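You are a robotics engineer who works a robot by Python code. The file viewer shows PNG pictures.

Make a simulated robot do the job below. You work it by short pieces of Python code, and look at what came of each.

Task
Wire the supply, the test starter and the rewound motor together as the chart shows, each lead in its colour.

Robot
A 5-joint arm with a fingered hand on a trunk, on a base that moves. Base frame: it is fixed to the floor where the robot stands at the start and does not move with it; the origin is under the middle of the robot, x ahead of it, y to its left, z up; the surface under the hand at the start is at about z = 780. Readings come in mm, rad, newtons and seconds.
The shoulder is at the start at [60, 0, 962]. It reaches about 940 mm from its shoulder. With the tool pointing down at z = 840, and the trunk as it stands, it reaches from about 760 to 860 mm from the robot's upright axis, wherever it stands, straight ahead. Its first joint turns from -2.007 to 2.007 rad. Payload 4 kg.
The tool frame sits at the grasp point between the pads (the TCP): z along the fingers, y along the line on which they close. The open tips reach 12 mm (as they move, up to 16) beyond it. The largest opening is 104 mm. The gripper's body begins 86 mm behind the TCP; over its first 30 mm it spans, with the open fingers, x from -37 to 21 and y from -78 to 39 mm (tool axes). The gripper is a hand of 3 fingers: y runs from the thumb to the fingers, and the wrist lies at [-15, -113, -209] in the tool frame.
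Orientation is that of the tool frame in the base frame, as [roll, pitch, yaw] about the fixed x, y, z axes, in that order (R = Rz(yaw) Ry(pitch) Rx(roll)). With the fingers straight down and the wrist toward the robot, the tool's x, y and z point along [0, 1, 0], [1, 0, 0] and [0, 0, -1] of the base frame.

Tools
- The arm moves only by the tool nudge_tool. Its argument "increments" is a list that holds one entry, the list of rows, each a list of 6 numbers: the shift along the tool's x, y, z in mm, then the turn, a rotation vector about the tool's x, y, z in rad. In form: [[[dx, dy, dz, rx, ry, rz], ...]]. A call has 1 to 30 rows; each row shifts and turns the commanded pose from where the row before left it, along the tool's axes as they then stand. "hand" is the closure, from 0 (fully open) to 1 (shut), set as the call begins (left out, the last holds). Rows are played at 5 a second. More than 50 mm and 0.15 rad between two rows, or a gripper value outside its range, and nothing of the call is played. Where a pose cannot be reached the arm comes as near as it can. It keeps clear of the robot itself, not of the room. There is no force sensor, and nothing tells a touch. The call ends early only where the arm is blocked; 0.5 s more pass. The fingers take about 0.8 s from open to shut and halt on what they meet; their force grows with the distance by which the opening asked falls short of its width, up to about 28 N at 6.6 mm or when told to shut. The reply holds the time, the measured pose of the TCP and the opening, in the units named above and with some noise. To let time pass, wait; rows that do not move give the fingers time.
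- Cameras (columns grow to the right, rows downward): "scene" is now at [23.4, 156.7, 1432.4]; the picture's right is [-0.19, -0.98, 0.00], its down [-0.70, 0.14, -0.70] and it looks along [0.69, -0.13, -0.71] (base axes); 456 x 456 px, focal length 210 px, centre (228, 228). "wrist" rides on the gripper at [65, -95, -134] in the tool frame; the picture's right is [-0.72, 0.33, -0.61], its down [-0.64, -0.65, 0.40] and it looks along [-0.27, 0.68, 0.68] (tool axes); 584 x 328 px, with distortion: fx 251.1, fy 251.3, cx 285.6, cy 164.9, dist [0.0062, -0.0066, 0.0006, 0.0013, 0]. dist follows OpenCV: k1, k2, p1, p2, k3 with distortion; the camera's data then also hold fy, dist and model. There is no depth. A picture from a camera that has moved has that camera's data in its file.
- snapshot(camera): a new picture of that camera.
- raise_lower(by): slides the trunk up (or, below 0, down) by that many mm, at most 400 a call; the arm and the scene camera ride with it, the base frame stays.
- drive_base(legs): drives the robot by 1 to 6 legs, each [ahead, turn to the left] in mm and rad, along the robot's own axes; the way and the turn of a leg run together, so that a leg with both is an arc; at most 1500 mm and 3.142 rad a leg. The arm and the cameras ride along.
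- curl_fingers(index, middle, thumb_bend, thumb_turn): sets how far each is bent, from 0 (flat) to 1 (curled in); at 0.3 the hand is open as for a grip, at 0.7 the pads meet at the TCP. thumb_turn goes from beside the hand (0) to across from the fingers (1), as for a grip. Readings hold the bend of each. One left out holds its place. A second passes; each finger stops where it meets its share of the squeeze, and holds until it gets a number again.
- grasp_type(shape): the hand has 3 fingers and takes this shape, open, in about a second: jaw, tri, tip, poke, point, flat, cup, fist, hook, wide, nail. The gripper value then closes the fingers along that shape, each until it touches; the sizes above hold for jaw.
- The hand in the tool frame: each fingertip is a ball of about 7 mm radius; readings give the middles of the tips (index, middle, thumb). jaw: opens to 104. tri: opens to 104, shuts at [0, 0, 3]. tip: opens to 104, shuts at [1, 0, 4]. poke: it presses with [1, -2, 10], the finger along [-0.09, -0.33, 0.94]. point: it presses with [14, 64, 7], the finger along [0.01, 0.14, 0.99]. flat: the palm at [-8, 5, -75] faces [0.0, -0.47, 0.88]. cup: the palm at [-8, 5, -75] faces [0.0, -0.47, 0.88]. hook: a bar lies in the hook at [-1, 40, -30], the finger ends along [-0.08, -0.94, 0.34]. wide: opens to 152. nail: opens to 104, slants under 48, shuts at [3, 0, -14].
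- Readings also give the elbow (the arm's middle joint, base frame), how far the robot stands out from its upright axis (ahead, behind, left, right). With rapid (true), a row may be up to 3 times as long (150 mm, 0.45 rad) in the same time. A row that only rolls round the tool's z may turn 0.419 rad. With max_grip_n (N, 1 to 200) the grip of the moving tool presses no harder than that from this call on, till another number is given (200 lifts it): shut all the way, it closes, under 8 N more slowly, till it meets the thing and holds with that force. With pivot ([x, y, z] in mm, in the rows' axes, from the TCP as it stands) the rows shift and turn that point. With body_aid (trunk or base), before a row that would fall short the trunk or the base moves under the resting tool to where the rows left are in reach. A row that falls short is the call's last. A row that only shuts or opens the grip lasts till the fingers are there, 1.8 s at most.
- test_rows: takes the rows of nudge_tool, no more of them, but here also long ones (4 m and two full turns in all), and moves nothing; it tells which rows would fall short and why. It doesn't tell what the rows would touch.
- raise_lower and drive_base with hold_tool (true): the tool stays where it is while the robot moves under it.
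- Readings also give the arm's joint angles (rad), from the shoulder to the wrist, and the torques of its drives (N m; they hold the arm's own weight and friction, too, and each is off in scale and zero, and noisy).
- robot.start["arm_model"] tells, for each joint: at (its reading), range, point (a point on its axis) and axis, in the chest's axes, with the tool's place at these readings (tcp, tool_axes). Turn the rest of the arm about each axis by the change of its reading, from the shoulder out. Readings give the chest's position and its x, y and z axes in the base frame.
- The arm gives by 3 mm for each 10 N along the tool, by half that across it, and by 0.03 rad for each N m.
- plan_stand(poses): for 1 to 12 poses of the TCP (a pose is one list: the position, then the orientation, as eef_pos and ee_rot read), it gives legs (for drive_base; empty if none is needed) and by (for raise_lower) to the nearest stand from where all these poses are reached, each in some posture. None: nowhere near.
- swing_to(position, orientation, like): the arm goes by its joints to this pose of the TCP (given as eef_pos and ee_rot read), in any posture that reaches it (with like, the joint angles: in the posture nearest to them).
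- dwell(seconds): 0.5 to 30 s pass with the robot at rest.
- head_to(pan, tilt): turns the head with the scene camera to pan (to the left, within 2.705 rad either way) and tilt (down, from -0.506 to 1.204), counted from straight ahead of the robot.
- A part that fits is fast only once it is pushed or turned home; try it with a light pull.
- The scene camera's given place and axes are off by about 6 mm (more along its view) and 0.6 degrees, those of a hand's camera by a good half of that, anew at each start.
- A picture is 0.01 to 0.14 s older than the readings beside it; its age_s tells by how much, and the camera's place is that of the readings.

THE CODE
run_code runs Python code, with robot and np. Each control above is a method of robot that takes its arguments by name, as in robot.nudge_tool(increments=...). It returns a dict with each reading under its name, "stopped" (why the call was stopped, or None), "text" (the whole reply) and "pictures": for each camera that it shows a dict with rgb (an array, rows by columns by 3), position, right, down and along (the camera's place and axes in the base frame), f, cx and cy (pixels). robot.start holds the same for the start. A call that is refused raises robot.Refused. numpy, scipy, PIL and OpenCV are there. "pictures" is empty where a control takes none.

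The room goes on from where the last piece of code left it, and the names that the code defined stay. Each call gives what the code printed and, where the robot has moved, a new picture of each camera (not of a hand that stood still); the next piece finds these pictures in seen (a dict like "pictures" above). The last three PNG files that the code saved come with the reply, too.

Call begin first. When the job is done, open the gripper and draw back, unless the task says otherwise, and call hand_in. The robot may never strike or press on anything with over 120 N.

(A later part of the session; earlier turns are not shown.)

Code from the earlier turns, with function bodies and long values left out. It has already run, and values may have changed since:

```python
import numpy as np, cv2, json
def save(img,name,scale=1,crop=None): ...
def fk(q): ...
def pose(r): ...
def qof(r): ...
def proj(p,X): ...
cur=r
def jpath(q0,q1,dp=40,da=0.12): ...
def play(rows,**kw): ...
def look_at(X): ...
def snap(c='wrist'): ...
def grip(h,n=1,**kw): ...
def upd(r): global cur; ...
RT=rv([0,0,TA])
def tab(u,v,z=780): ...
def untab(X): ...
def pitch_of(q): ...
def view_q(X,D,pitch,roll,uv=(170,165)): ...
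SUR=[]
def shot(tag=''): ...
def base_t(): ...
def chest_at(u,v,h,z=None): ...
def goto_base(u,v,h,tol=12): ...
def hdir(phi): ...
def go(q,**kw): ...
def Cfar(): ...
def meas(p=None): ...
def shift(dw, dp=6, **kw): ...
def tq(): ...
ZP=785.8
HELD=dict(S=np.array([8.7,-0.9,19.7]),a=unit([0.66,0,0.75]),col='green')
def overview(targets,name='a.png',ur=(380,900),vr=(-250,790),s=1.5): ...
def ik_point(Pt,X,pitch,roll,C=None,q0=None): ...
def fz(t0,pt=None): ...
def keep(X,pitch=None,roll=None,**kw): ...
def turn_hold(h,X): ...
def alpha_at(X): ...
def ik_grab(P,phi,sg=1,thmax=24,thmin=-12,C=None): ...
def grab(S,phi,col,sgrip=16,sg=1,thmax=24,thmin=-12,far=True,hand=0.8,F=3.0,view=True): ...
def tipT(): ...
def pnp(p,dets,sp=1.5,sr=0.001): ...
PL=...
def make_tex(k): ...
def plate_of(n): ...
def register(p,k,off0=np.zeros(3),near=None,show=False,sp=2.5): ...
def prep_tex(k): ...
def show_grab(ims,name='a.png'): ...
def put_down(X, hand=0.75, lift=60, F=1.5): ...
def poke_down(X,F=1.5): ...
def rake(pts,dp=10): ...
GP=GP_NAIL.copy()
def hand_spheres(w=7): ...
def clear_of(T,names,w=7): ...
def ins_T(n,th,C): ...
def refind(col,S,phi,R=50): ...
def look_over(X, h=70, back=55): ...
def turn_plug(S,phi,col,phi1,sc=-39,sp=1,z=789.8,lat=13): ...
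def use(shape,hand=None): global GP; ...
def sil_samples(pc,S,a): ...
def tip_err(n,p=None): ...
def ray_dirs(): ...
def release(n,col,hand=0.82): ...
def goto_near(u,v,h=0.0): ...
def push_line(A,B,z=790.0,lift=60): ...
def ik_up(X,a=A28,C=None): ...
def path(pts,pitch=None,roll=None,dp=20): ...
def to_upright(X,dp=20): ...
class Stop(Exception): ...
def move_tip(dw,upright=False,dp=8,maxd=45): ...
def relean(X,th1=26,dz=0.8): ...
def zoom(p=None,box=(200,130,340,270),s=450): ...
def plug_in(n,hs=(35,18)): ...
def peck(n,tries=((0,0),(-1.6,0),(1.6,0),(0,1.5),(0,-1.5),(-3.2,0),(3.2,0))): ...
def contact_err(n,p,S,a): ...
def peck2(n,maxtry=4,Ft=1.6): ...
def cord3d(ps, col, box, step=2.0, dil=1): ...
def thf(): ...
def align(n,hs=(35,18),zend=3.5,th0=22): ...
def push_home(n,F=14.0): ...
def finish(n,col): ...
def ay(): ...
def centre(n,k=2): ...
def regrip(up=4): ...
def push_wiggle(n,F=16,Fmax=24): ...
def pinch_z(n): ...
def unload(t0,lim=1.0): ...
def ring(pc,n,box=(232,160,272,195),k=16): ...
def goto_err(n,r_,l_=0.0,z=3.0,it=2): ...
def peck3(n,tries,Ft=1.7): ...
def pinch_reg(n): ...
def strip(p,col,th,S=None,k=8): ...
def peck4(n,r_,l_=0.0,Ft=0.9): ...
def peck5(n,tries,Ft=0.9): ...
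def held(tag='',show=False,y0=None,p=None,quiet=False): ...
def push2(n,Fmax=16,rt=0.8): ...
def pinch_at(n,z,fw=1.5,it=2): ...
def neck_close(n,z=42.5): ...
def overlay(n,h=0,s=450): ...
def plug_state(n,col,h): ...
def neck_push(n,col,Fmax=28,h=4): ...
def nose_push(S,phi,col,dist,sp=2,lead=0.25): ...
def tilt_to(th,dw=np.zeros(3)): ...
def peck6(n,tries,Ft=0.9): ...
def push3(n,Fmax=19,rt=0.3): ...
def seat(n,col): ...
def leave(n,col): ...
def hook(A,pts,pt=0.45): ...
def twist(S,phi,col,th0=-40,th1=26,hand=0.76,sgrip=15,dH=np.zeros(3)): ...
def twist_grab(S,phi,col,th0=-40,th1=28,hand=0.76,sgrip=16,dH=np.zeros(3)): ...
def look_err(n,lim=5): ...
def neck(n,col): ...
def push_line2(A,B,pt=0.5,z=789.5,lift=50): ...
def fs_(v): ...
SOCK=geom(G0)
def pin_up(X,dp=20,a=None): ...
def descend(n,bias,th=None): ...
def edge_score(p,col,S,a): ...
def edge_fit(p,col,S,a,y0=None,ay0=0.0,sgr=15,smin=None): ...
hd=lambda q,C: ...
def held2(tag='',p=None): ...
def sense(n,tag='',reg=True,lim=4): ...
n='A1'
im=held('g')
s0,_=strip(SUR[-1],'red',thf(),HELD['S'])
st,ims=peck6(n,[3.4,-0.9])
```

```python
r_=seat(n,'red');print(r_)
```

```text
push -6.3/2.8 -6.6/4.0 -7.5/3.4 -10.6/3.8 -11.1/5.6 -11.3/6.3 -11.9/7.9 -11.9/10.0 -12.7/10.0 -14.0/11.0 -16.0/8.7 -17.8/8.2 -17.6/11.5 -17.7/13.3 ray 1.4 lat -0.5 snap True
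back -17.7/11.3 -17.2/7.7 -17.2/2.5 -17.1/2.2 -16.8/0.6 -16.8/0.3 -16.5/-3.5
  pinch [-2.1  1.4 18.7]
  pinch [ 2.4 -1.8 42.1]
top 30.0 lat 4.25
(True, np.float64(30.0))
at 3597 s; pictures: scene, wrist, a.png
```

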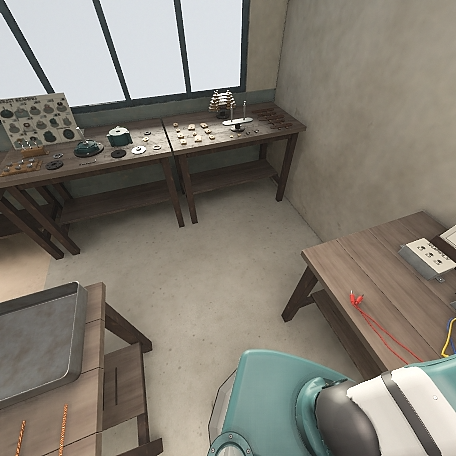

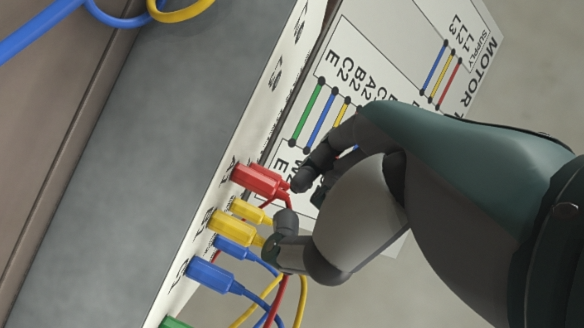

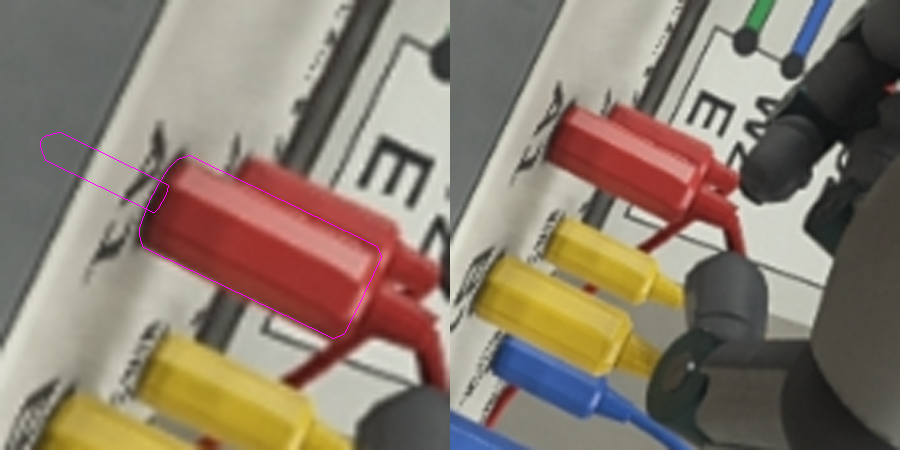

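```python
leave(n,'red');HELD['freeze']=False
shift(RT@np.array([-60,30,70]),dp=20)
keep(tab(600,300,1050))
turn_hold(0.3,tab(600,300,1050))
acc=overview([(tab(660,290,780),260,1.35,-1.2)],name='a.png',ur=(520,800),vr=(120,460),s=3.2);p1=SUR[-1]
q,e=view_q(tab(715,335,790),170,1.0,-1.2,(170,150));go(q);p2=shot('kn')
save(cv2.resize(p2['rgb'][40:260,60:300],None,fx=4,fy=4,interpolation=cv2.INTER_CUBIC),'b.png')
```

```text
at 3619 s; pictures: scene, wrist, a.png, b.png
```

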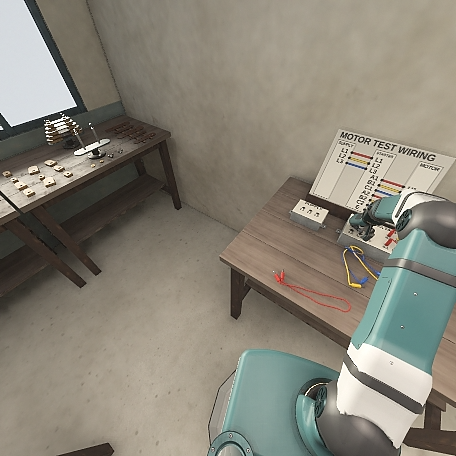

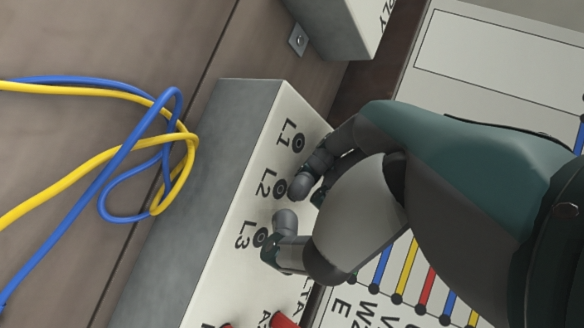

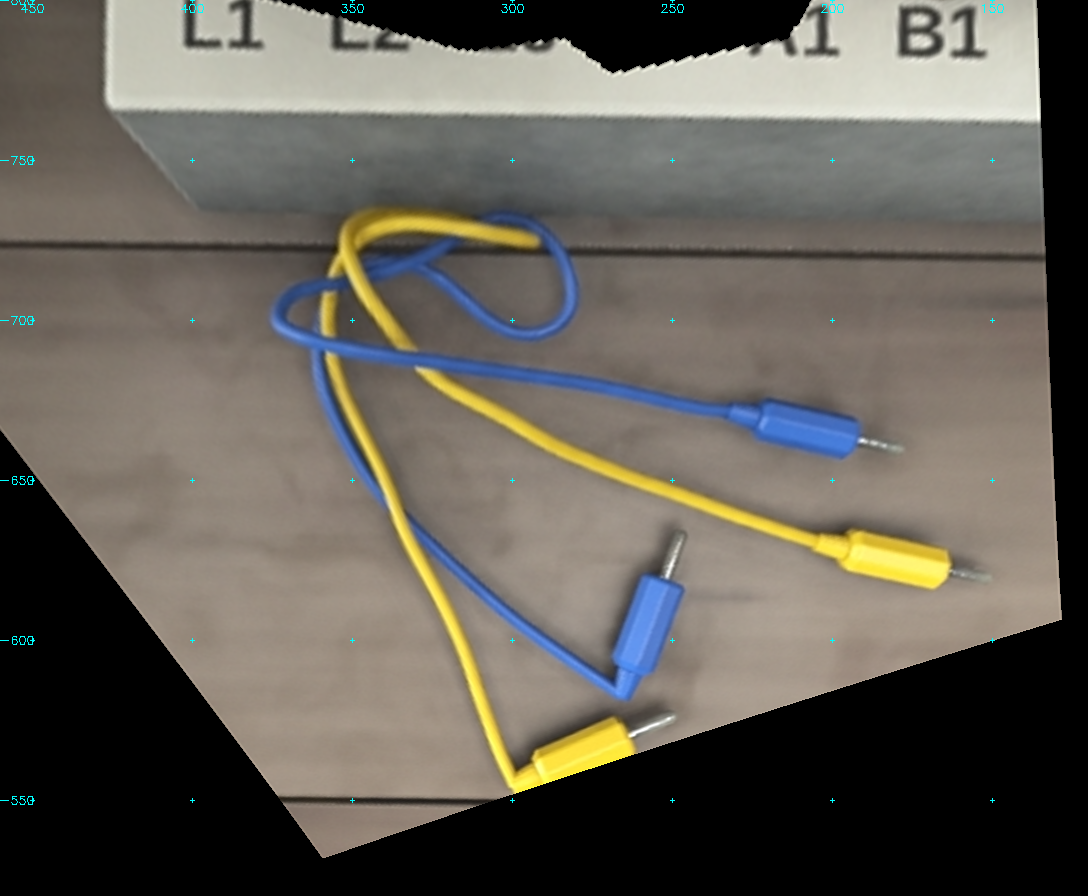

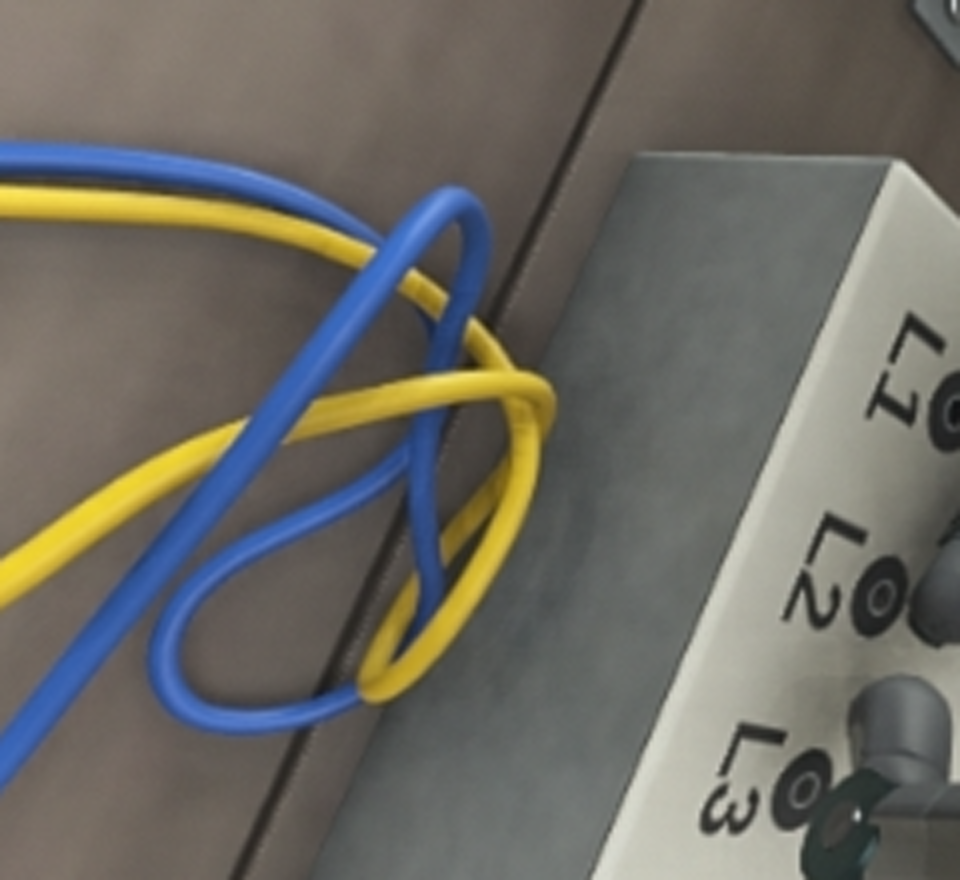

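```python
print(base_t(),cur['chest position'],untab(pose(cur)[:3,3]))
H=hand_spheres(7);print(H.round(0))
def lowest(T,w=7):
    H=hand_spheres(w);P=H[:,:3]@T[:3,:3].T+T[:3,3];return (P[:,2]-H[:,3]).min()
C=Cfar()
for uv in [(560,260),(600,450),(640,480)]:
    for pt in (1.57,1.8,2.0,2.2):
        q,e=ik_point(GP,tab(*uv,800),pt,2.95,C);T=C@fk(q);x=untab(-T[:3,0]);print(uv,pt,round(e,1),q.round(2),'head %.0f drop %.1f'%(np.degrees(np.arctan2(x[1],x[0])),800-lowest(T)-5.8))
for b in [(50,274,0.3),(50,500,0.3),(50,700,0.3),(50,100,0)]:
    T,e,q=ins_T('L3',np.radians(22),chest_at(*b));T2,e2,q2=ins_T('sL3',np.radians(22),chest_at(*b));T3,e3,q3=ins_T('sL2',np.radians(22),chest_at(*b))
    print(b,round(e,1),clear_of(T,['L2','A1','A2']),round(e2,1),clear_of(T2,['sL2']),round(e3,1),clear_of(T3,['sL3']))
```

```text
[ 51.446 275.616   0.298] [137.3, 239.7, 1060.5] [780.152 327.19  850.1  ]
[[   3.   10.  -14.    8.]
 [   4.   15.  -14.    8.]
 [   5.   20.  -15.    8.]
 [   6.   24.  -16.    8.]
 [   7.   29.  -16.    8.]
 [   7.   29.  -16.    8.]
 [   8.   33.  -20.    8.]
 [   8.   37.  -25.    8.]
 [   9.   40.  -30.    8.]
 [  10.   44.  -34.    8.]
 [  10.   44.  -34.    8.]
 [  11.   41.  -44.    9.]
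 [  12.   39.  -54.   10.]
 [  13.   36.  -65.   10.]
 [  14.   33.  -75.   11.]
 [   3.  -11.  -14.    8.]
 [   3.  -16.  -15.    8.]
 [   2.  -22.  -16.    8.]
 [   2.  -27.  -17.    9.]
 [   2.  -32.  -18.    9.]
 [   2.  -32.  -18.    9.]
 [   2.  -34.  -26.   10.]
 [   1.  -36.  -35.   10.]
 [   0.  -38.  -44.   10.]
 [   0.  -40.  -52.   11.]
 [   0.  -40.  -52.   11.]
 [   2.  -37.  -58.   12.]
 [   3.  -34.  -65.   14.]
 [   4.  -31.  -72.   15.]
 [   6.  -28.  -78.   16.]
 [   6.  -28.  -78.   16.]
 [   4.  -28.  -84.   17.]
 [   3.  -29.  -89.   18.]
 [   2.  -30.  -94.   19.]
 [   0.  -30. -100.   20.]
 [  -9.   -4.  -50.    7.]
 [ -10.   -2.  -45.    7.]
 [ -10.   -1.  -40.    7.]
 [ -10.    0.  -35.    7.]
 [ -11.    2.  -30.    8.]
 [ -11.    2.  -30.    8.]
 [ -12.   10.  -29.    8.]
 [ -12.   18.  -28.    8.]
 [ -13.   25.  -28.    8.]
 [ -14.   33.  -27.    8.]
 [ -14.   33.  -27.    8.]
 [ -14.   33.  -39.    9.]
 [ -15.   33.  -51.   10.]
 [ -16.   33.  -63.   10.]
 [ -16.   33.  -75.   11.]
 [  14.   33.  -75.   11.]
 [  10.   27.  -78.   14.]
 [   6.   22.  -82.   16.]
 [   2.   16.  -85.   19.]
 [  -2.   10.  -88.   22.]
 [ -16.   33.  -75.   11.]
 [ -12.   27.  -78.   14.]
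 [  -9.   22.  -82.   16.]
 [  -6.   16.  -85.   19.]
 [  -2.   10.  -88.   22.]
 [  -2.   10.  -88.   22.]
 [  -4.   -2.  -96.   24.]
 [  -6.  -15. -103.   26.]
 [  -8.  -28. -110.   28.]
 [ -10.  -40. -118.   30.]
 [ -10.  -40. -118.   30.]
 [ -11.  -46. -125.   34.]
 [ -12.  -52. -132.   38.]
 [ -14.  -59. -138.   41.]
 [ -15.  -65. -145.   45.]
 [ -15.  -65. -145.   45.]
 [ -15.  -77. -161.   47.]
 [ -15.  -89. -177.   48.]
 [ -15. -101. -193.   50.]
 [ -15. -113. -209.   52.]]
(560, 260) 1.57 0.0 [0.34 0.61 2.05 0.49 2.95] head 99 drop 18.2
(560, 260) 1.8 0.0 [0.34 0.7  1.85 0.82 2.95] head 98 drop 12.5
(560, 260) 2.0 0.0 [0.34 0.8  1.67 1.1  2.95] head 98 drop 7.0
(560, 260) 2.2 0.0 [0.34 0.93 1.47 1.37 2.95] head 97 drop 2.3
(600, 450) 1.57 0.0 [-0.04  0.72  1.8   0.61  2.95] head 120 drop 18.2
(600, 450) 1.8 0.0 [-0.04  0.83  1.58  0.96  2.95] head 120 drop 12.5
(600, 450) 2.0 0.0 [-0.04  0.95  1.36  1.26  2.95] head 119 drop 7.0
(600, 450) 2.2 0.0 [-0.04  1.1   1.11  1.55  2.95] head 118 drop 2.3
(640, 480) 1.57 0.0 [-0.06  0.82  1.6   0.72  2.95] head 122 drop 18.2
(640, 480) 1.8 0.0 [-0.06  0.94  1.35  1.08  2.95] head 122 drop 12.4
(640, 480) 2.0 0.0 [-0.06  1.09  1.08  1.4   2.95] head 121 drop 7.0
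(640, 480) 2.2 0.0 [-0.06  1.3   0.72  1.76  2.95] head 120 drop 2.3
(50, 274, 0.3) 0.0 {'L2': -4.9, 'A1': 31.5, 'A2': 71.0} 0.0 {'sL2': -7.8} 0.0 {'sL3': -1.7}
(50, 500, 0.3) 0.0 {'L2': 3.5, 'A1': 41.4, 'A2': 72.2} 0.0 {'sL2': -4.6} 0.0 {'sL3': 7.4}
(50, 700, 0.3) 0.0 {'L2': 3.8, 'A1': 47.7, 'A2': 69.1} 0.0 {'sL2': 2.6} 0.0 {'sL3': 14.0}
(50, 100, 0) 0.0 {'L2': -7.8, 'A1': 24.2, 'A2': 64.6} 0.0 {'sL2': -8.2} 0.0 {'sL3': -8.1}
at 3619 s; pictures: none, as the robot has not moved
```

```python
keep(tab(660,260,950))
S=tab(665,192,ZP);phi=np.radians(-100)
print(ik_grab(S-hdir(phi)*16,phi,-1,8,-8)[1])
S,phi,ims=grab(S,phi,'blue',sg=-1,thmin=-8,thmax=8,hand=0.8,far=True)
save(np.hstack([cv2.resize(i,(400,400),interpolation=cv2.INTER_CUBIC) for i in ims]),'a.png');print(HELD['S'],HELD['a'])
```

```text
{'th': np.float64(0.2), 'skew': np.float64(0.0), 'err': np.float64(0.0)}
fit blue [663.773 195.188 785.8  ] phi -102.4 n 129 rms 0.23
{'th': np.float64(-1.8), 'skew': np.float64(-0.0), 'err': np.float64(0.0)}
touch z 786.7 F 3.4
w 9.4 6.7 [[4.5, 9.0, -14.2], [-8.0, -2.0, -58.7], [1.6, -11.2, -16.0]]
[-17.198  -0.157 -14.993] [-0.999 -0.    -0.034]
at 3635 s; pictures: scene, wrist, a.png
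```

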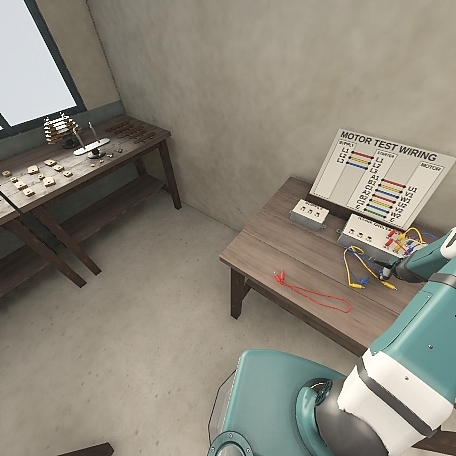

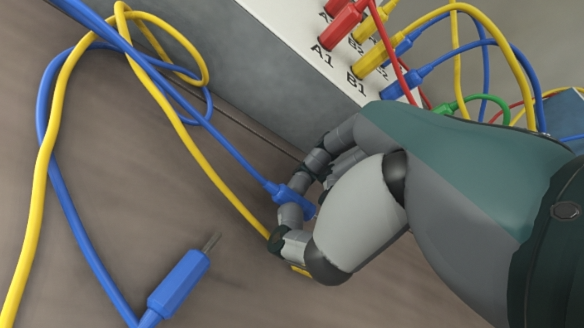

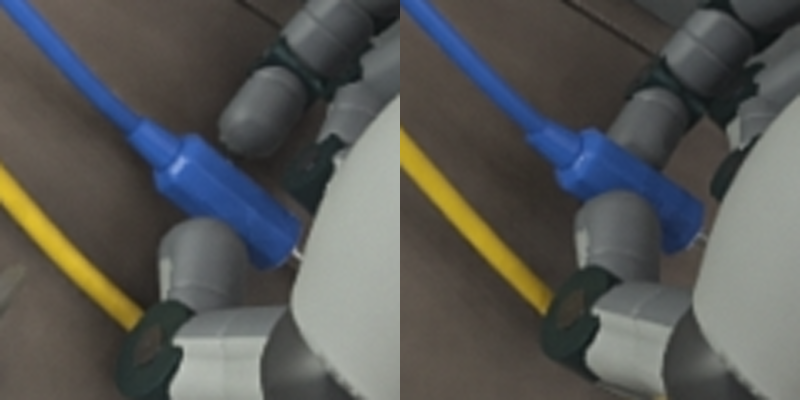

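```python
def swing(way,dp=14,da=0.07):
    # way: list of (X,pitch,roll)
    C=Cfar();q0=qof(cur);A=((C@fk(q0)@np.r_[GP,1])[:3],pitch_of(q0),q0[4]);rows=[]
    for B in way:
        N=int(max(2,np.linalg.norm(B[0]-A[0])/25,abs(B[1]-A[1])/0.1,abs(B[2]-A[2])/0.15))
        for t in np.linspace(0,1,N+1)[1:]:
            q,e=ik_point(GP,A[0]+(B[0]-A[0])*t,A[1]+(B[1]-A[1])*t,A[2]+(B[2]-A[2])*t,C)
            if e>2: raise Stop('swing short %.0f'%e)
            rows+=jpath(q0,q,dp=dp,da=da);q0=q
        A=B
    return play(rows)
r0=qof(cur)[4]
swing([(tab(660,215,845),1.1,r0),(tab(625,250,875),1.57,0.5),(tab(590,320,885),1.57,1.3)]);p1=shot();print(cur['width'])
swing([(tab(585,400,880),1.57,2.1),(tab(605,470,860),1.7,2.9)]);p2=shot();print(cur['width'],qof(cur))
save(np.vstack([p1['rgb'],p2['rgb']]),'a.png',scale=1.3)
```

```text
6.6
6.6 [-0.07   0.679  1.649  0.944  2.901]
at 3645 s; pictures: scene, wrist, a.png
```

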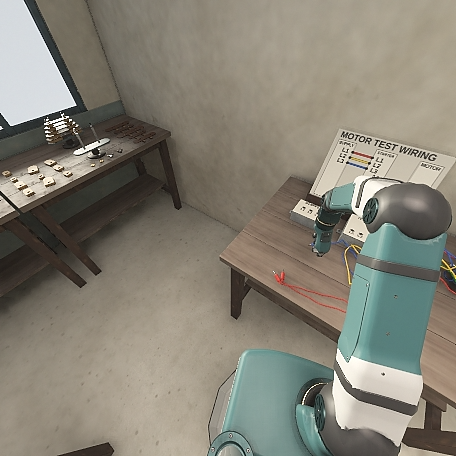

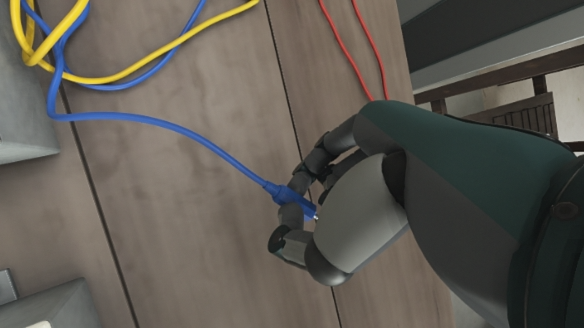

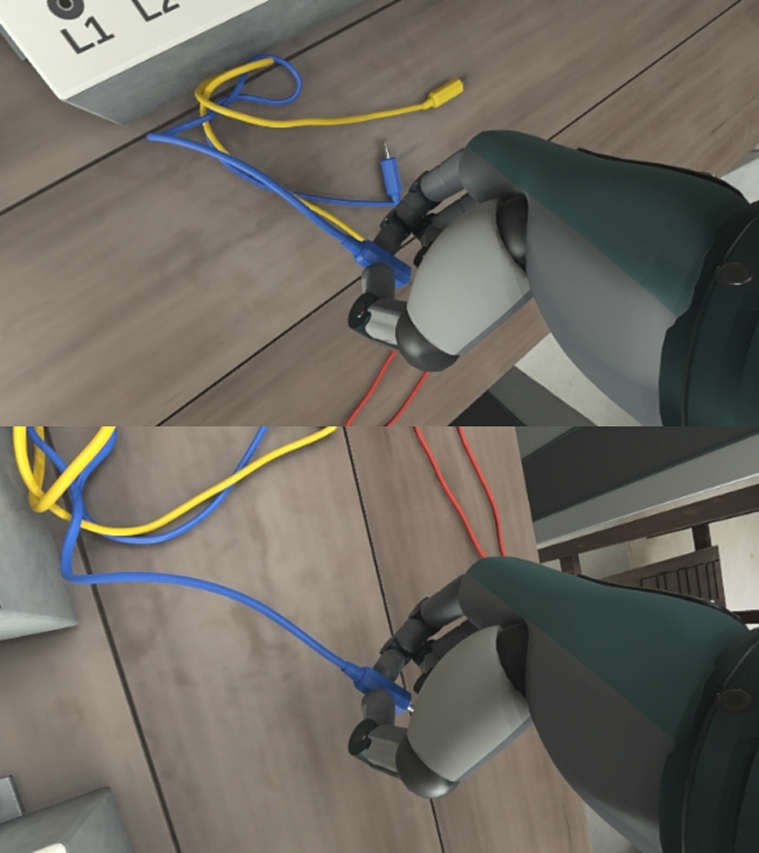

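```python
def lay(X,pitch=2.15,roll=2.95,hand=0.65):
    swing([(np.r_[X[:2],825],pitch,roll)]);upd(robot.dwell(seconds=0.5));t0=tq()
    for k in range(8):
        dz=lowest(meas())-781.5
        if dz<1 or fz(t0)>2.5: break
        shift([0,0,-min(dz,20 if dz>25 else max(dz*0.6,1.5))],dp=8)
    T=meas();P=(T@np.r_[GP,1])[:3];print('lay z',P[2].round(1),'F',round(fz(t0),1))
    grip(hand,4);shift([0,0,50],dp=12);return P,T
P,T=lay(tab(612,490))
swing([(P+[0,0,110],1.57,2.0),(P+[0,0,130],1.3,0.5),(P+[0,0,120],0.93,0.0)],dp=25,da=0.11)
look_over(P,h=90);S,phi,im=refind('blue',np.r_[P[:2],ZP]+hdir(2.1)*15,2.1,R=45);save(im,'a.png');print(untab(S),np.degrees(phi),np.degrees(alpha_at(S)))
```

```text
lay z 790.7 F 0.1
plug blue [612.603 489.479 785.8  ] phi 120.4 len 34.5 wid 13.4
fit blue [604.43 503.25 785.8 ] phi 120.4 n 132 rms 0.17
[604.43 503.25 785.8 ] 120.40982927207877 23.296456880813707
at 3663 s; pictures: scene, wrist, a.png
```

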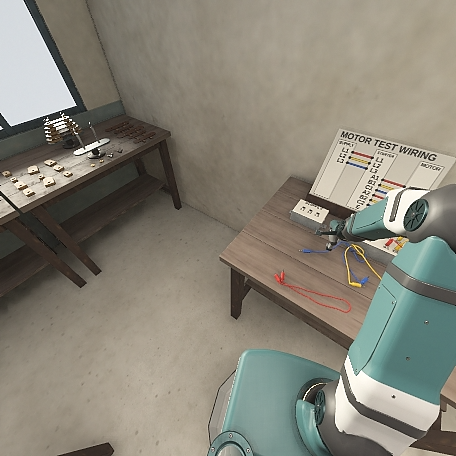

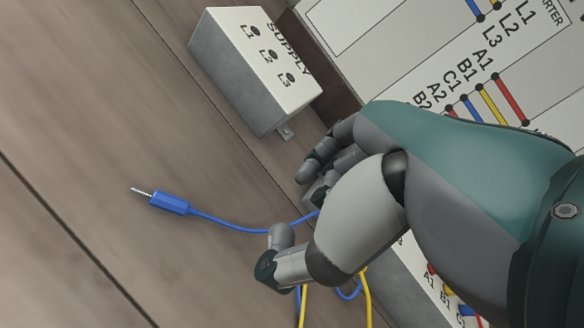

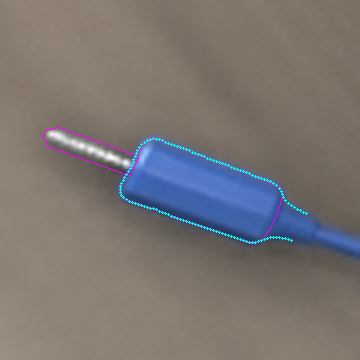

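```python
keep(tab(520,400,1050))
goto_base(50,560,0.3)
print(np.degrees(alpha_at(S)))
for nn,oth in (('sL3',[]),('sL2',['sL3'])):
    T,e,q=ins_T(nn,np.radians(22),Cfar());print(nn,e,q.round(2),clear_of(T,oth))
look_over(S,h=160);look_over(S-hdir(phi)*15,h=90);S,phi,im=refind('blue',S,phi,R=45);save(im,'a.png');print(untab(S),np.degrees(phi),np.degrees(alpha_at(S)))
```

```text
base [ 49.828 561.638] 18.44924100321251
-9.16104486224266
sL3 6.259038806225579e-13 [ 0.37  0.9   1.77 -0.79 -1.33] {}
sL2 9.151294110800102e-13 [ 0.32  0.89  1.78 -0.79 -1.33] {'sL3': 9.7}
plug blue [611.923 488.383 785.8  ] phi 120.2 len 33.6 wid 12.8
fit blue [603.886 502.084 785.8  ] phi 120.2 n 138 rms 0.22
[603.886 502.084 785.8  ] 120.18173084119638 -9.298057284440297
at 3679 s; pictures: scene, wrist, a.png
```

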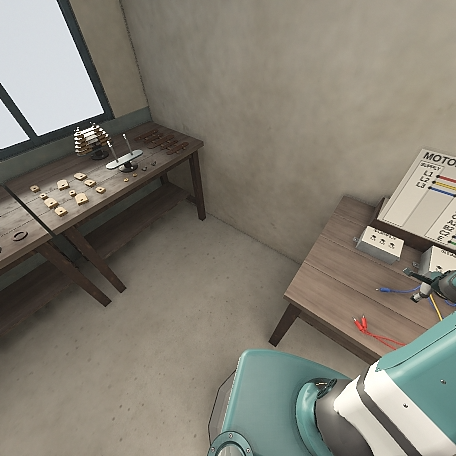

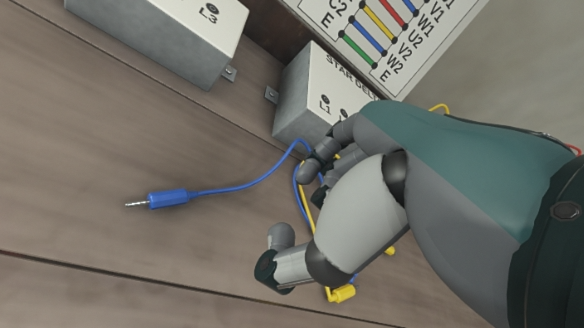

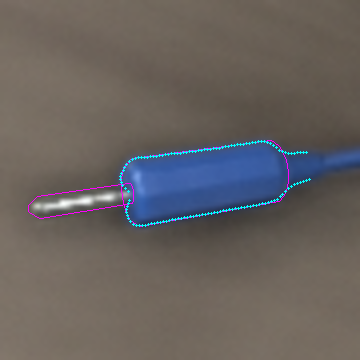

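```python
def twist_drop(S,phi,col,th0=-40,th1=28,dH=np.zeros(3)):
    twist_grab(S,phi,col,th0=th0,th1=th1,dH=dH)
    T=meas();X=(T@np.r_[GP,1])[:3];aw=untab(T[:3,:3]@np.array([np.cos(np.radians(th1)),0,np.sin(np.radians(th1))]));phi=np.arctan2(aw[1],aw[0])
    put_down(X,hand=0.65,lift=45);look_over(X,h=70)
    S,phi,im=refind(col,np.r_[X[:2],ZP]+hdir(phi)*15,phi,R=35);save(im,'a.png');print(untab(S),np.degrees(phi),np.degrees(alpha_at(S)),ik_grab(S-hdir(phi)*16,phi,1,28,22)[1])
    return S,phi
S,phi=twist_drop(S,phi,'blue',th0=-40,th1=29,dH=RT@np.array([25,30,0]))
```

```text
skew 0.9239521944520367 [ 0.483  0.73   2.231 -0.731 -0.949]
fit blue [606.202 503.62  785.8  ] phi 120.5 n 139 rms 0.16
touch z 787.4 F 2.6
w 8.0
w 7.8 z 789.3091373456155 [[4.4, 7.4, -14.6], [-7.8, -3.0, -54.0], [1.8, -17.5, -15.5]]
w 4.8 [[5.9, 7.2, -12.7], [-8.0, -1.6, -57.9], [2.7, -13.6, -15.0]]
got w 4.8 S [18.9 -2.3 -2.3] th 28.5 res 0.17 n 44 tip [692.9 544.3 804.1] off-vert 90.3
touch z 788.8 F 2.5
plug blue [664.019 532.483 785.8  ] phi 92.3 len 33.9 wid 13.3
fit blue [663.452 548.439 785.8  ] phi 91.9 n 152 rms 0.19
[663.452 548.439 785.8  ] 91.92375363587588 -3.5990439671164696 {'th': np.float64(22.0), 'skew': np.float64(-36.7), 'err': np.float64(0.0)}
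at 3712 s; pictures: scene, wrist, b.png, a.png
```

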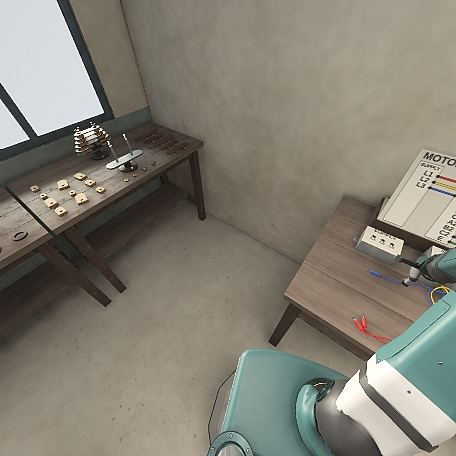

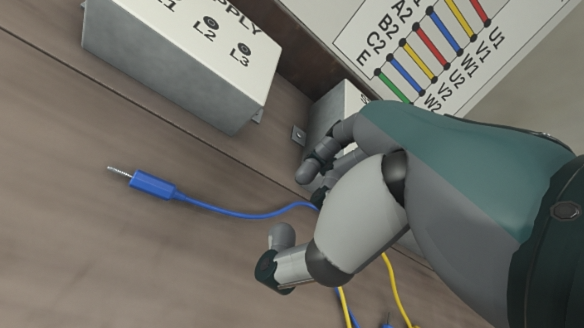

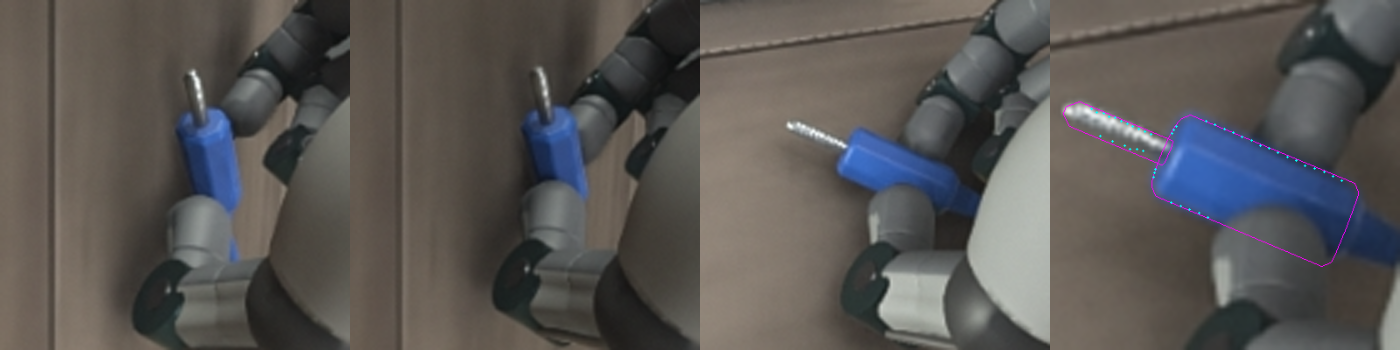

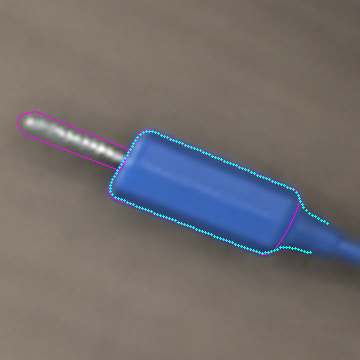

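```python
twist_grab(S,phi,'blue',th0=-4,th1=27,dH=RT@np.array([0,0,0]));print(ay(),thf())
```

```text
skew -3.3383724100110506 [ 0.437  0.747  1.943 -0.197 -0.116]
fit blue [663.298 547.93  785.8  ] phi 91.7 n 132 rms 0.23
touch z 787.7 F 2.4
w 8.2
w 8.6 z 788.0275250022981 [[4.0, 6.7, -14.4], [-8.9, -2.8, -56.8], [1.2, -16.2, -15.6]]
w 3.0 [[4.3, 7.2, -12.9], [-7.8, -1.5, -57.4], [2.6, -14.3, -14.7]]
got w 3.0 S [16.4 -2.3 -4. ] th 27.5 res 0.16 n 42 tip [699.2 556.2 801.8] off-vert 89.5
-0.10881826321124659 27.53727975812382
at 3732 s; pictures: scene, wrist, b.png
```

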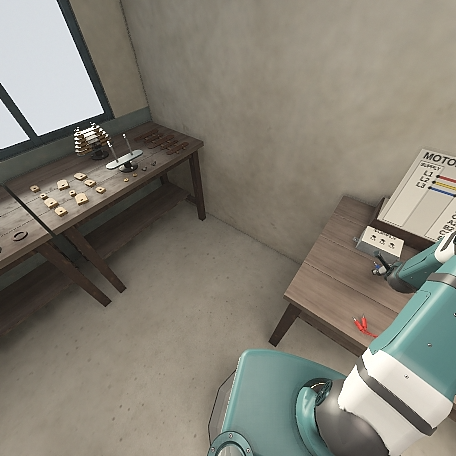

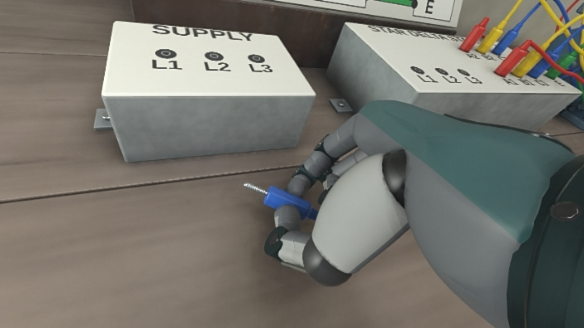

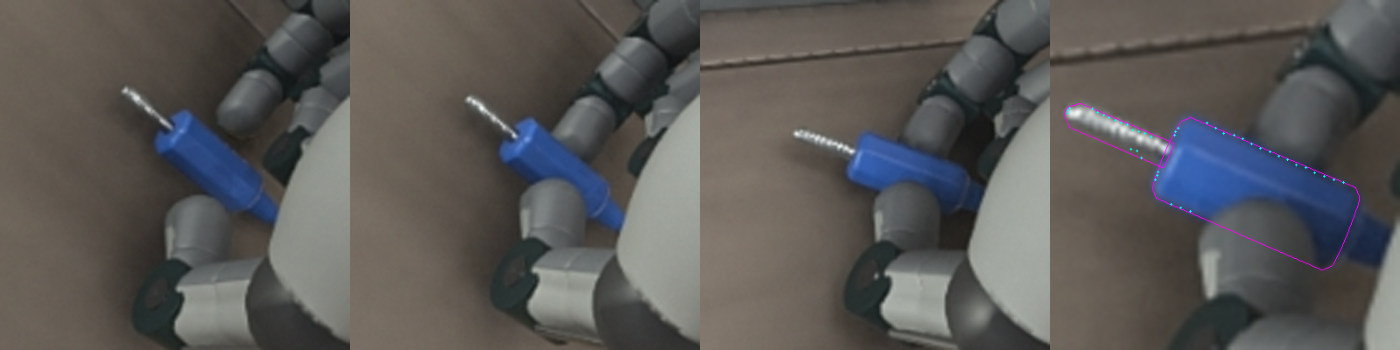

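```python
n='sL3';HELD['y0']=-3.4
keep(tab(680,500,880));held('a')
to_upright(SOCK[n]+RT@np.array([-95,-25,70]),dp=12);im=held('b');print(cur['fingertips'],ay())
look_at(tab(700,400,800));p=snap('scene');save(cv2.resize(p['rgb'][130:330,130:330],(800,800),interpolation=cv2.INTER_CUBIC),'a.png');save(im,'b.png')
```

```text
a w 3.0 S [17.2 -3.4 -5.5] th 26.4 res 0.12 n 43 tip [702.7 527.3 879.6] off-vert 90.6
b w 2.9 S [16.8 -3.4 -5.8] th 26.1 res 0.20 n 49 tip [700.7 499.7 911.8] off-vert 0.4
[[4.3, 7.2, -12.9], [-7.8, -1.5, -57.4], [1.6, -13.8, -15.1]] -0.1615194354423698
at 3743 s; pictures: scene, wrist, a.png, b.png
```

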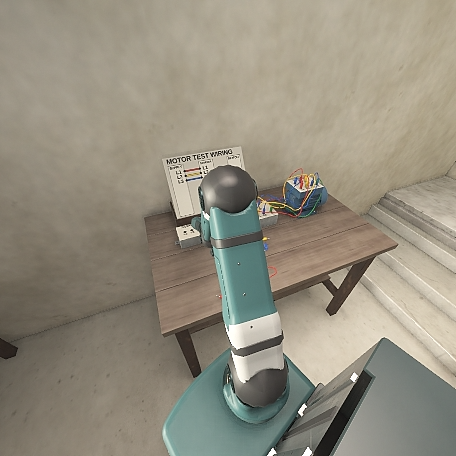

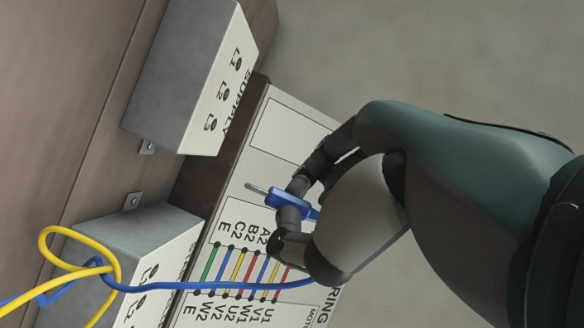

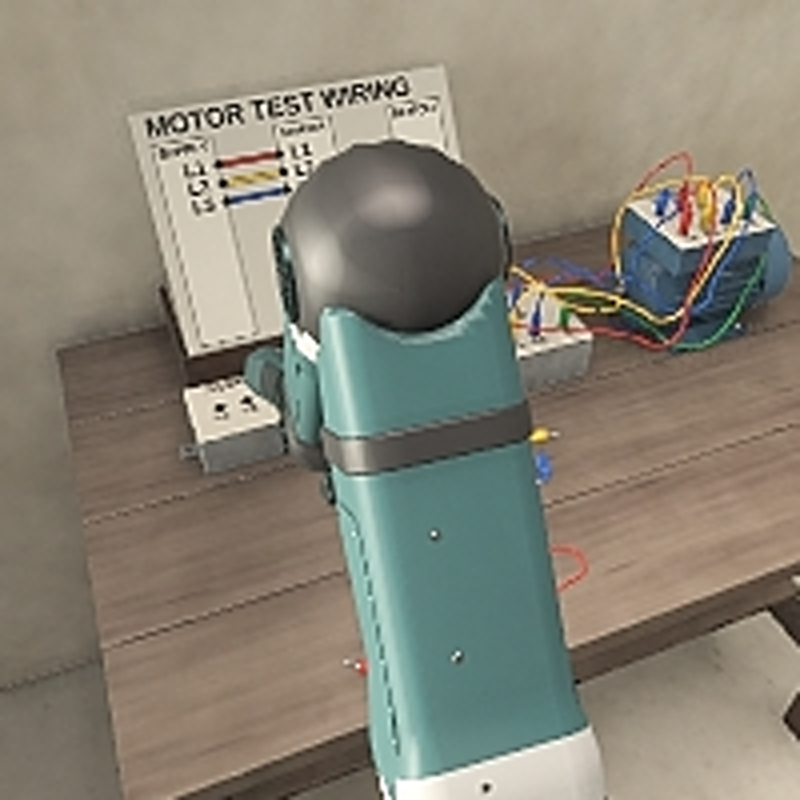

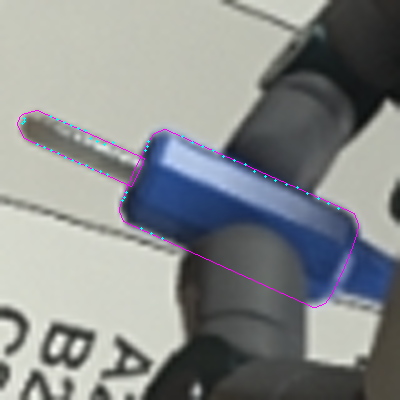

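```python
to_upright(SOCK[n]+[0,0,50],dp=10);HELD['off']=np.zeros(3);HELD['freeze']=False
held('c');sense(n,'50');im1=HELD['im'];descend(n,2.0);save(np.hstack([zoom(),cv2.resize(im1,(450,450)),cv2.resize(HELD['im'],(450,450))]),'a.png');print(cur['fingertips'])
```

```text
c w 2.9 S [16.7 -3.4 -5.7] th 26.6 res 0.18 n 50 tip [794.9 523.6 888.8] off-vert 0.4
50 w 2.8 S [16.7 -3.4 -5.3] th 26.6 res 0.19 n 50
   err [-1.635 -1.75  47.69 ] cc 0.99 n 13241 off [-0.876 -0.366 -0.284]
35 w 2.8 S [16.7 -3.4 -5.2] th 26.0 res 0.18 n 50
   err [ 0.97  -1.238 34.636] cc 0.99 n 11942 off [-0.852 -0.81  -0.583]
13 w 2.8 S [16.6 -3.4 -4.9] th 27.2 res 0.17 n 50
   err [ 3.414  0.182 12.331] cc 0.81 n 7880 off [-1.012 -1.671  2.289]
ay -0.09
[[4.3, 7.2, -12.9], [-7.8, -1.5, -57.4], [2.9, -13.4, -14.4]]
at 3753 s; pictures: scene, wrist, b.png, a.png
```

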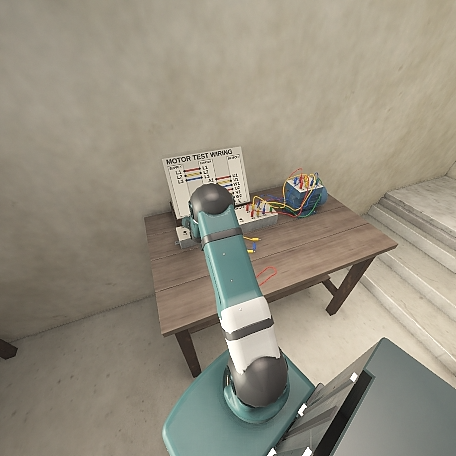

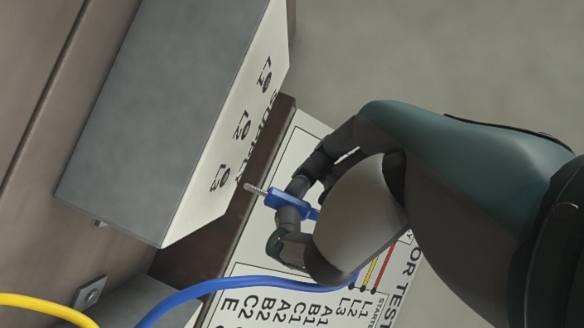

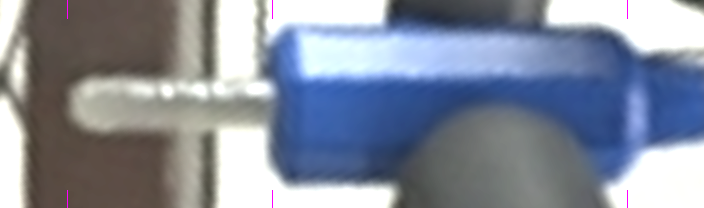

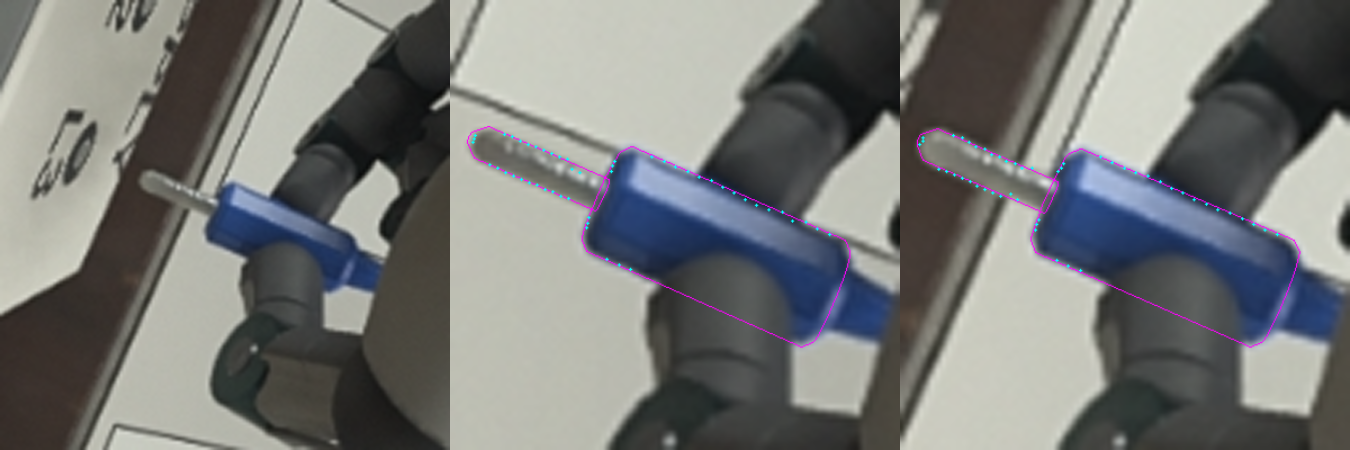

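```python
HELD['off']=RT@np.array([-0.85,-0.6,-0.45])
for k in range(3):
    upd(robot.dwell(seconds=0.5));p=shot('r');g=register(p,plate_of(n),near=SOCK[n],off0=HELD['off']);print(g['cc'],g['n'],untab(g['off']),untab((g['T']@np.r_[tipT(),1])[:3]-SOCK[n]),untab(tip_err(n)))
im=cv2.resize(p['rgb'][40:260,140:320],None,fx=4,fy=4,interpolation=cv2.INTER_CUBIC);ang=np.linspace(0,2*np.pi,30)
for s_ in ('sL1','sL2','sL3'):
    uv=proj(g['pc'],SOCK[s_]+6.5*np.c_[np.cos(ang),np.sin(ang),0*ang]);cv2.polylines(im,[np.round((uv-[140,40]+0.5)*4-0.5).astype(np.int32)],True,(255,0,255),1)
save(im,'a.png')
```

```text
0.7804181968649443 7839 [-0.959 -1.698  2.406] [ 3.449  0.162 12.347] [ 3.802  1.412 11.272]
0.7798712290708671 7839 [-0.948 -1.711  2.418] [ 3.458  0.152 12.34 ] [ 3.817  1.366 11.274]
0.7814647712507604 7839 [-0.963 -1.702  2.379] [ 3.448  0.154 12.338] [ 3.817  1.366 11.274]
at 3756 s; pictures: scene, wrist, a.png
```

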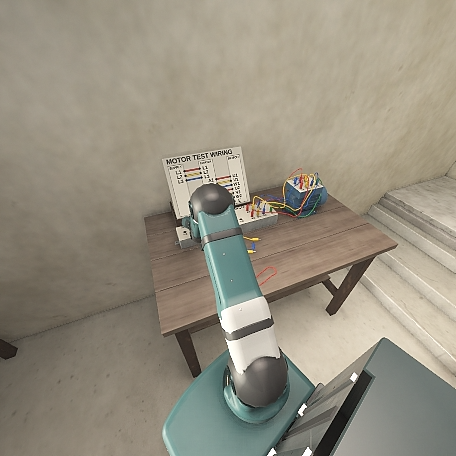

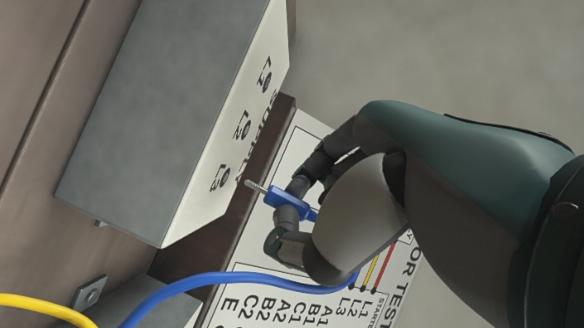

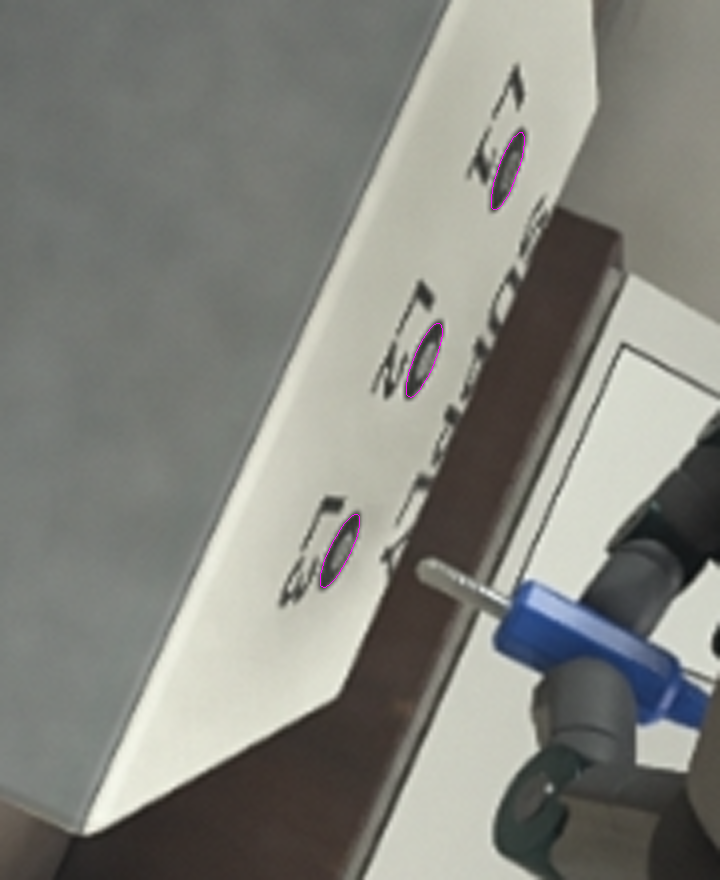

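```python
print(PL['su']['box'],PL['su']['z'],PL['su']['ur'],PL['su']['vr'])
b0=tuple(PL['su']['box'])
for du in (4,8,12):
    PL['su']['box']=(b0[0],b0[1]-du,b0[2],b0[3]);g=register(p,'su',near=SOCK[n],off0=HELD['off'],show=True);print(du,g['cc'],g['n'],untab(g['off']),untab((g['T']@np.r_[tipT(),1])[:3]-SOCK[n]))
    if du==4: im4=g['im']
save(np.hstack([im4,g['im']]) if im4.shape==g['im'].shape else im4,'b.png',scale=3)
PL['su']['box']=(b0[0],b0[1]-8,b0[2],b0[3])
im=held('d');save(im,'a.png');print(cur['fingertips'],ay())
```

```text
(750, 842, 493, 624) 840.3533390138667 (735, 865) (480, 640)
4 0.8940973062957673 7690 [-0.875 -1.654  1.277] [ 3.721  0.158 12.296]
8 0.9165095993468378 7542 [-0.996 -1.628  1.188] [ 3.62   0.15  12.346]
12 0.9197166283608261 7372 [-0.98  -1.649  1.142] [ 3.647  0.155 12.341]
d w 2.8 S [18.1 -3.4 -6.7] th 20.2 res 0.15 n 51 tip [797.3 529.6 851.6] off-vert 5.8
[[4.3, 7.2, -12.9], [-7.8, -1.5, -57.4], [2.9, -13.5, -14.1]] -0.08348833093726554
at 3756 s; pictures: b.png, a.png
```

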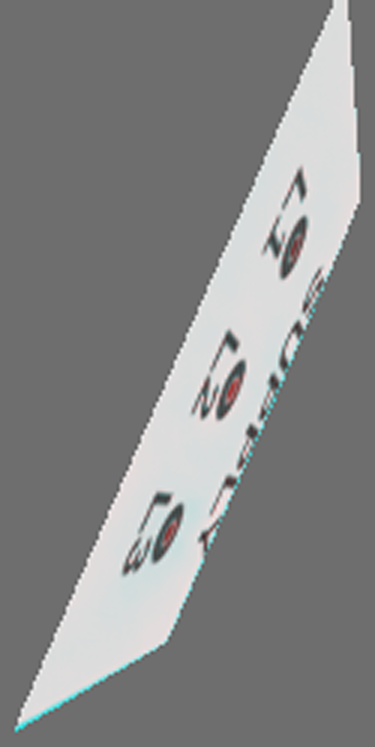

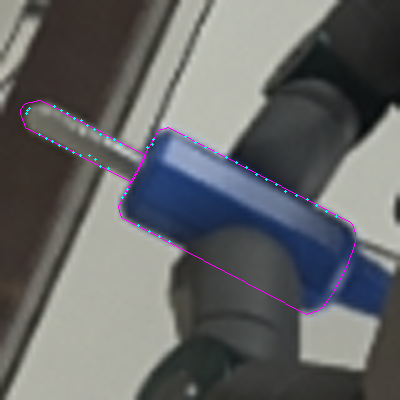

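```python
PL['su']['box']=(752,834,498,622)
e=sense(n,'x');tilt_to(max(thf(),19),np.array([0,0,12])+ray_dirs()[0]*2-e);e=sense(n,'y')
st,ims=peck6(n,[2.0,3.7,0.3]);print(st);save(np.hstack(ims),'a.png');print(cur['fingertips'])
```

```text
x w 2.8 S [18.1 -3.4 -6.7] th 20.1 res 0.15 n 51
   err [ 0.417  3.14  11.851] cc 0.97 n 6807 off [-0.992 -1.645  1.193]
y w 2.8 S [17.7 -3.4 -6.7] th 20.1 res 0.09 n 47
   err [ 2.435 -0.849 13.082] cc 0.96 n 5060 off [-0.633 -1.31   0.229]
2.0 in pre 2.0 0.1 1.1 | -0.9/-0.3 -1.8/-0.5 -1.7/-0.1 -3.1/-0.3 -3.2/-0.1 -5.1/-0.0 -5.1/-0.1 | kin 1.6 -0.3 img 2.3 0.4 z -4.2 dS [ 0.3  0.  -0.4] 2.6 ay -0.08 th 20
in
[[4.3, 7.2, -12.9], [-7.8, -1.5, -57.4], [3.1, -14.4, -14.4]]
at 3768 s; pictures: scene, wrist, a.png
```

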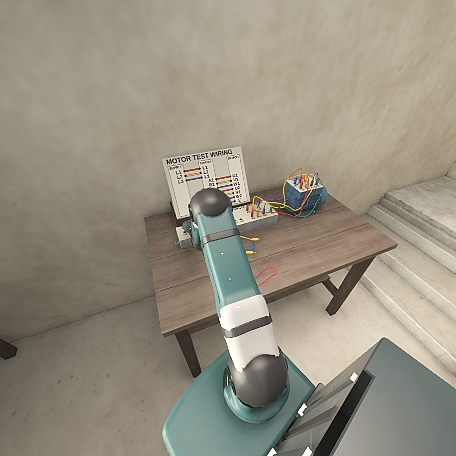

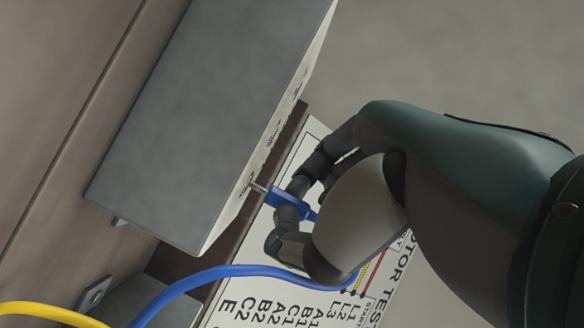

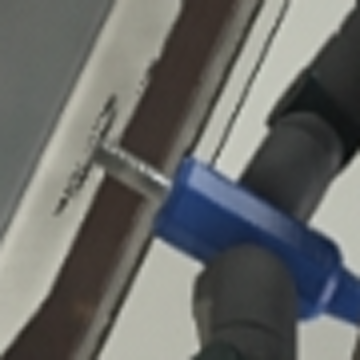

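```python
r_=seat(n,'blue');print(r_)
```

```text
push -4.7/2.1 -5.9/2.9 -6.6/4.2 -8.3/3.2 -9.2/2.9 -10.6/4.0 -10.5/5.8 -11.6/6.8 -12.6/8.3 -13.5/10.1 -13.9/10.8 -15.4/9.0 -16.2/8.8 -17.6/10.4 -17.8/11.5 -18.0/12.8 -18.2/14.7 ray 0.1 lat 0.4 snap False
back -18.1/14.1 -17.4/10.5 -17.3/8.5 -17.0/5.6 -16.4/2.0 -15.0/-1.1
lost grip
False
at 3779 s; pictures: scene, wrist
```

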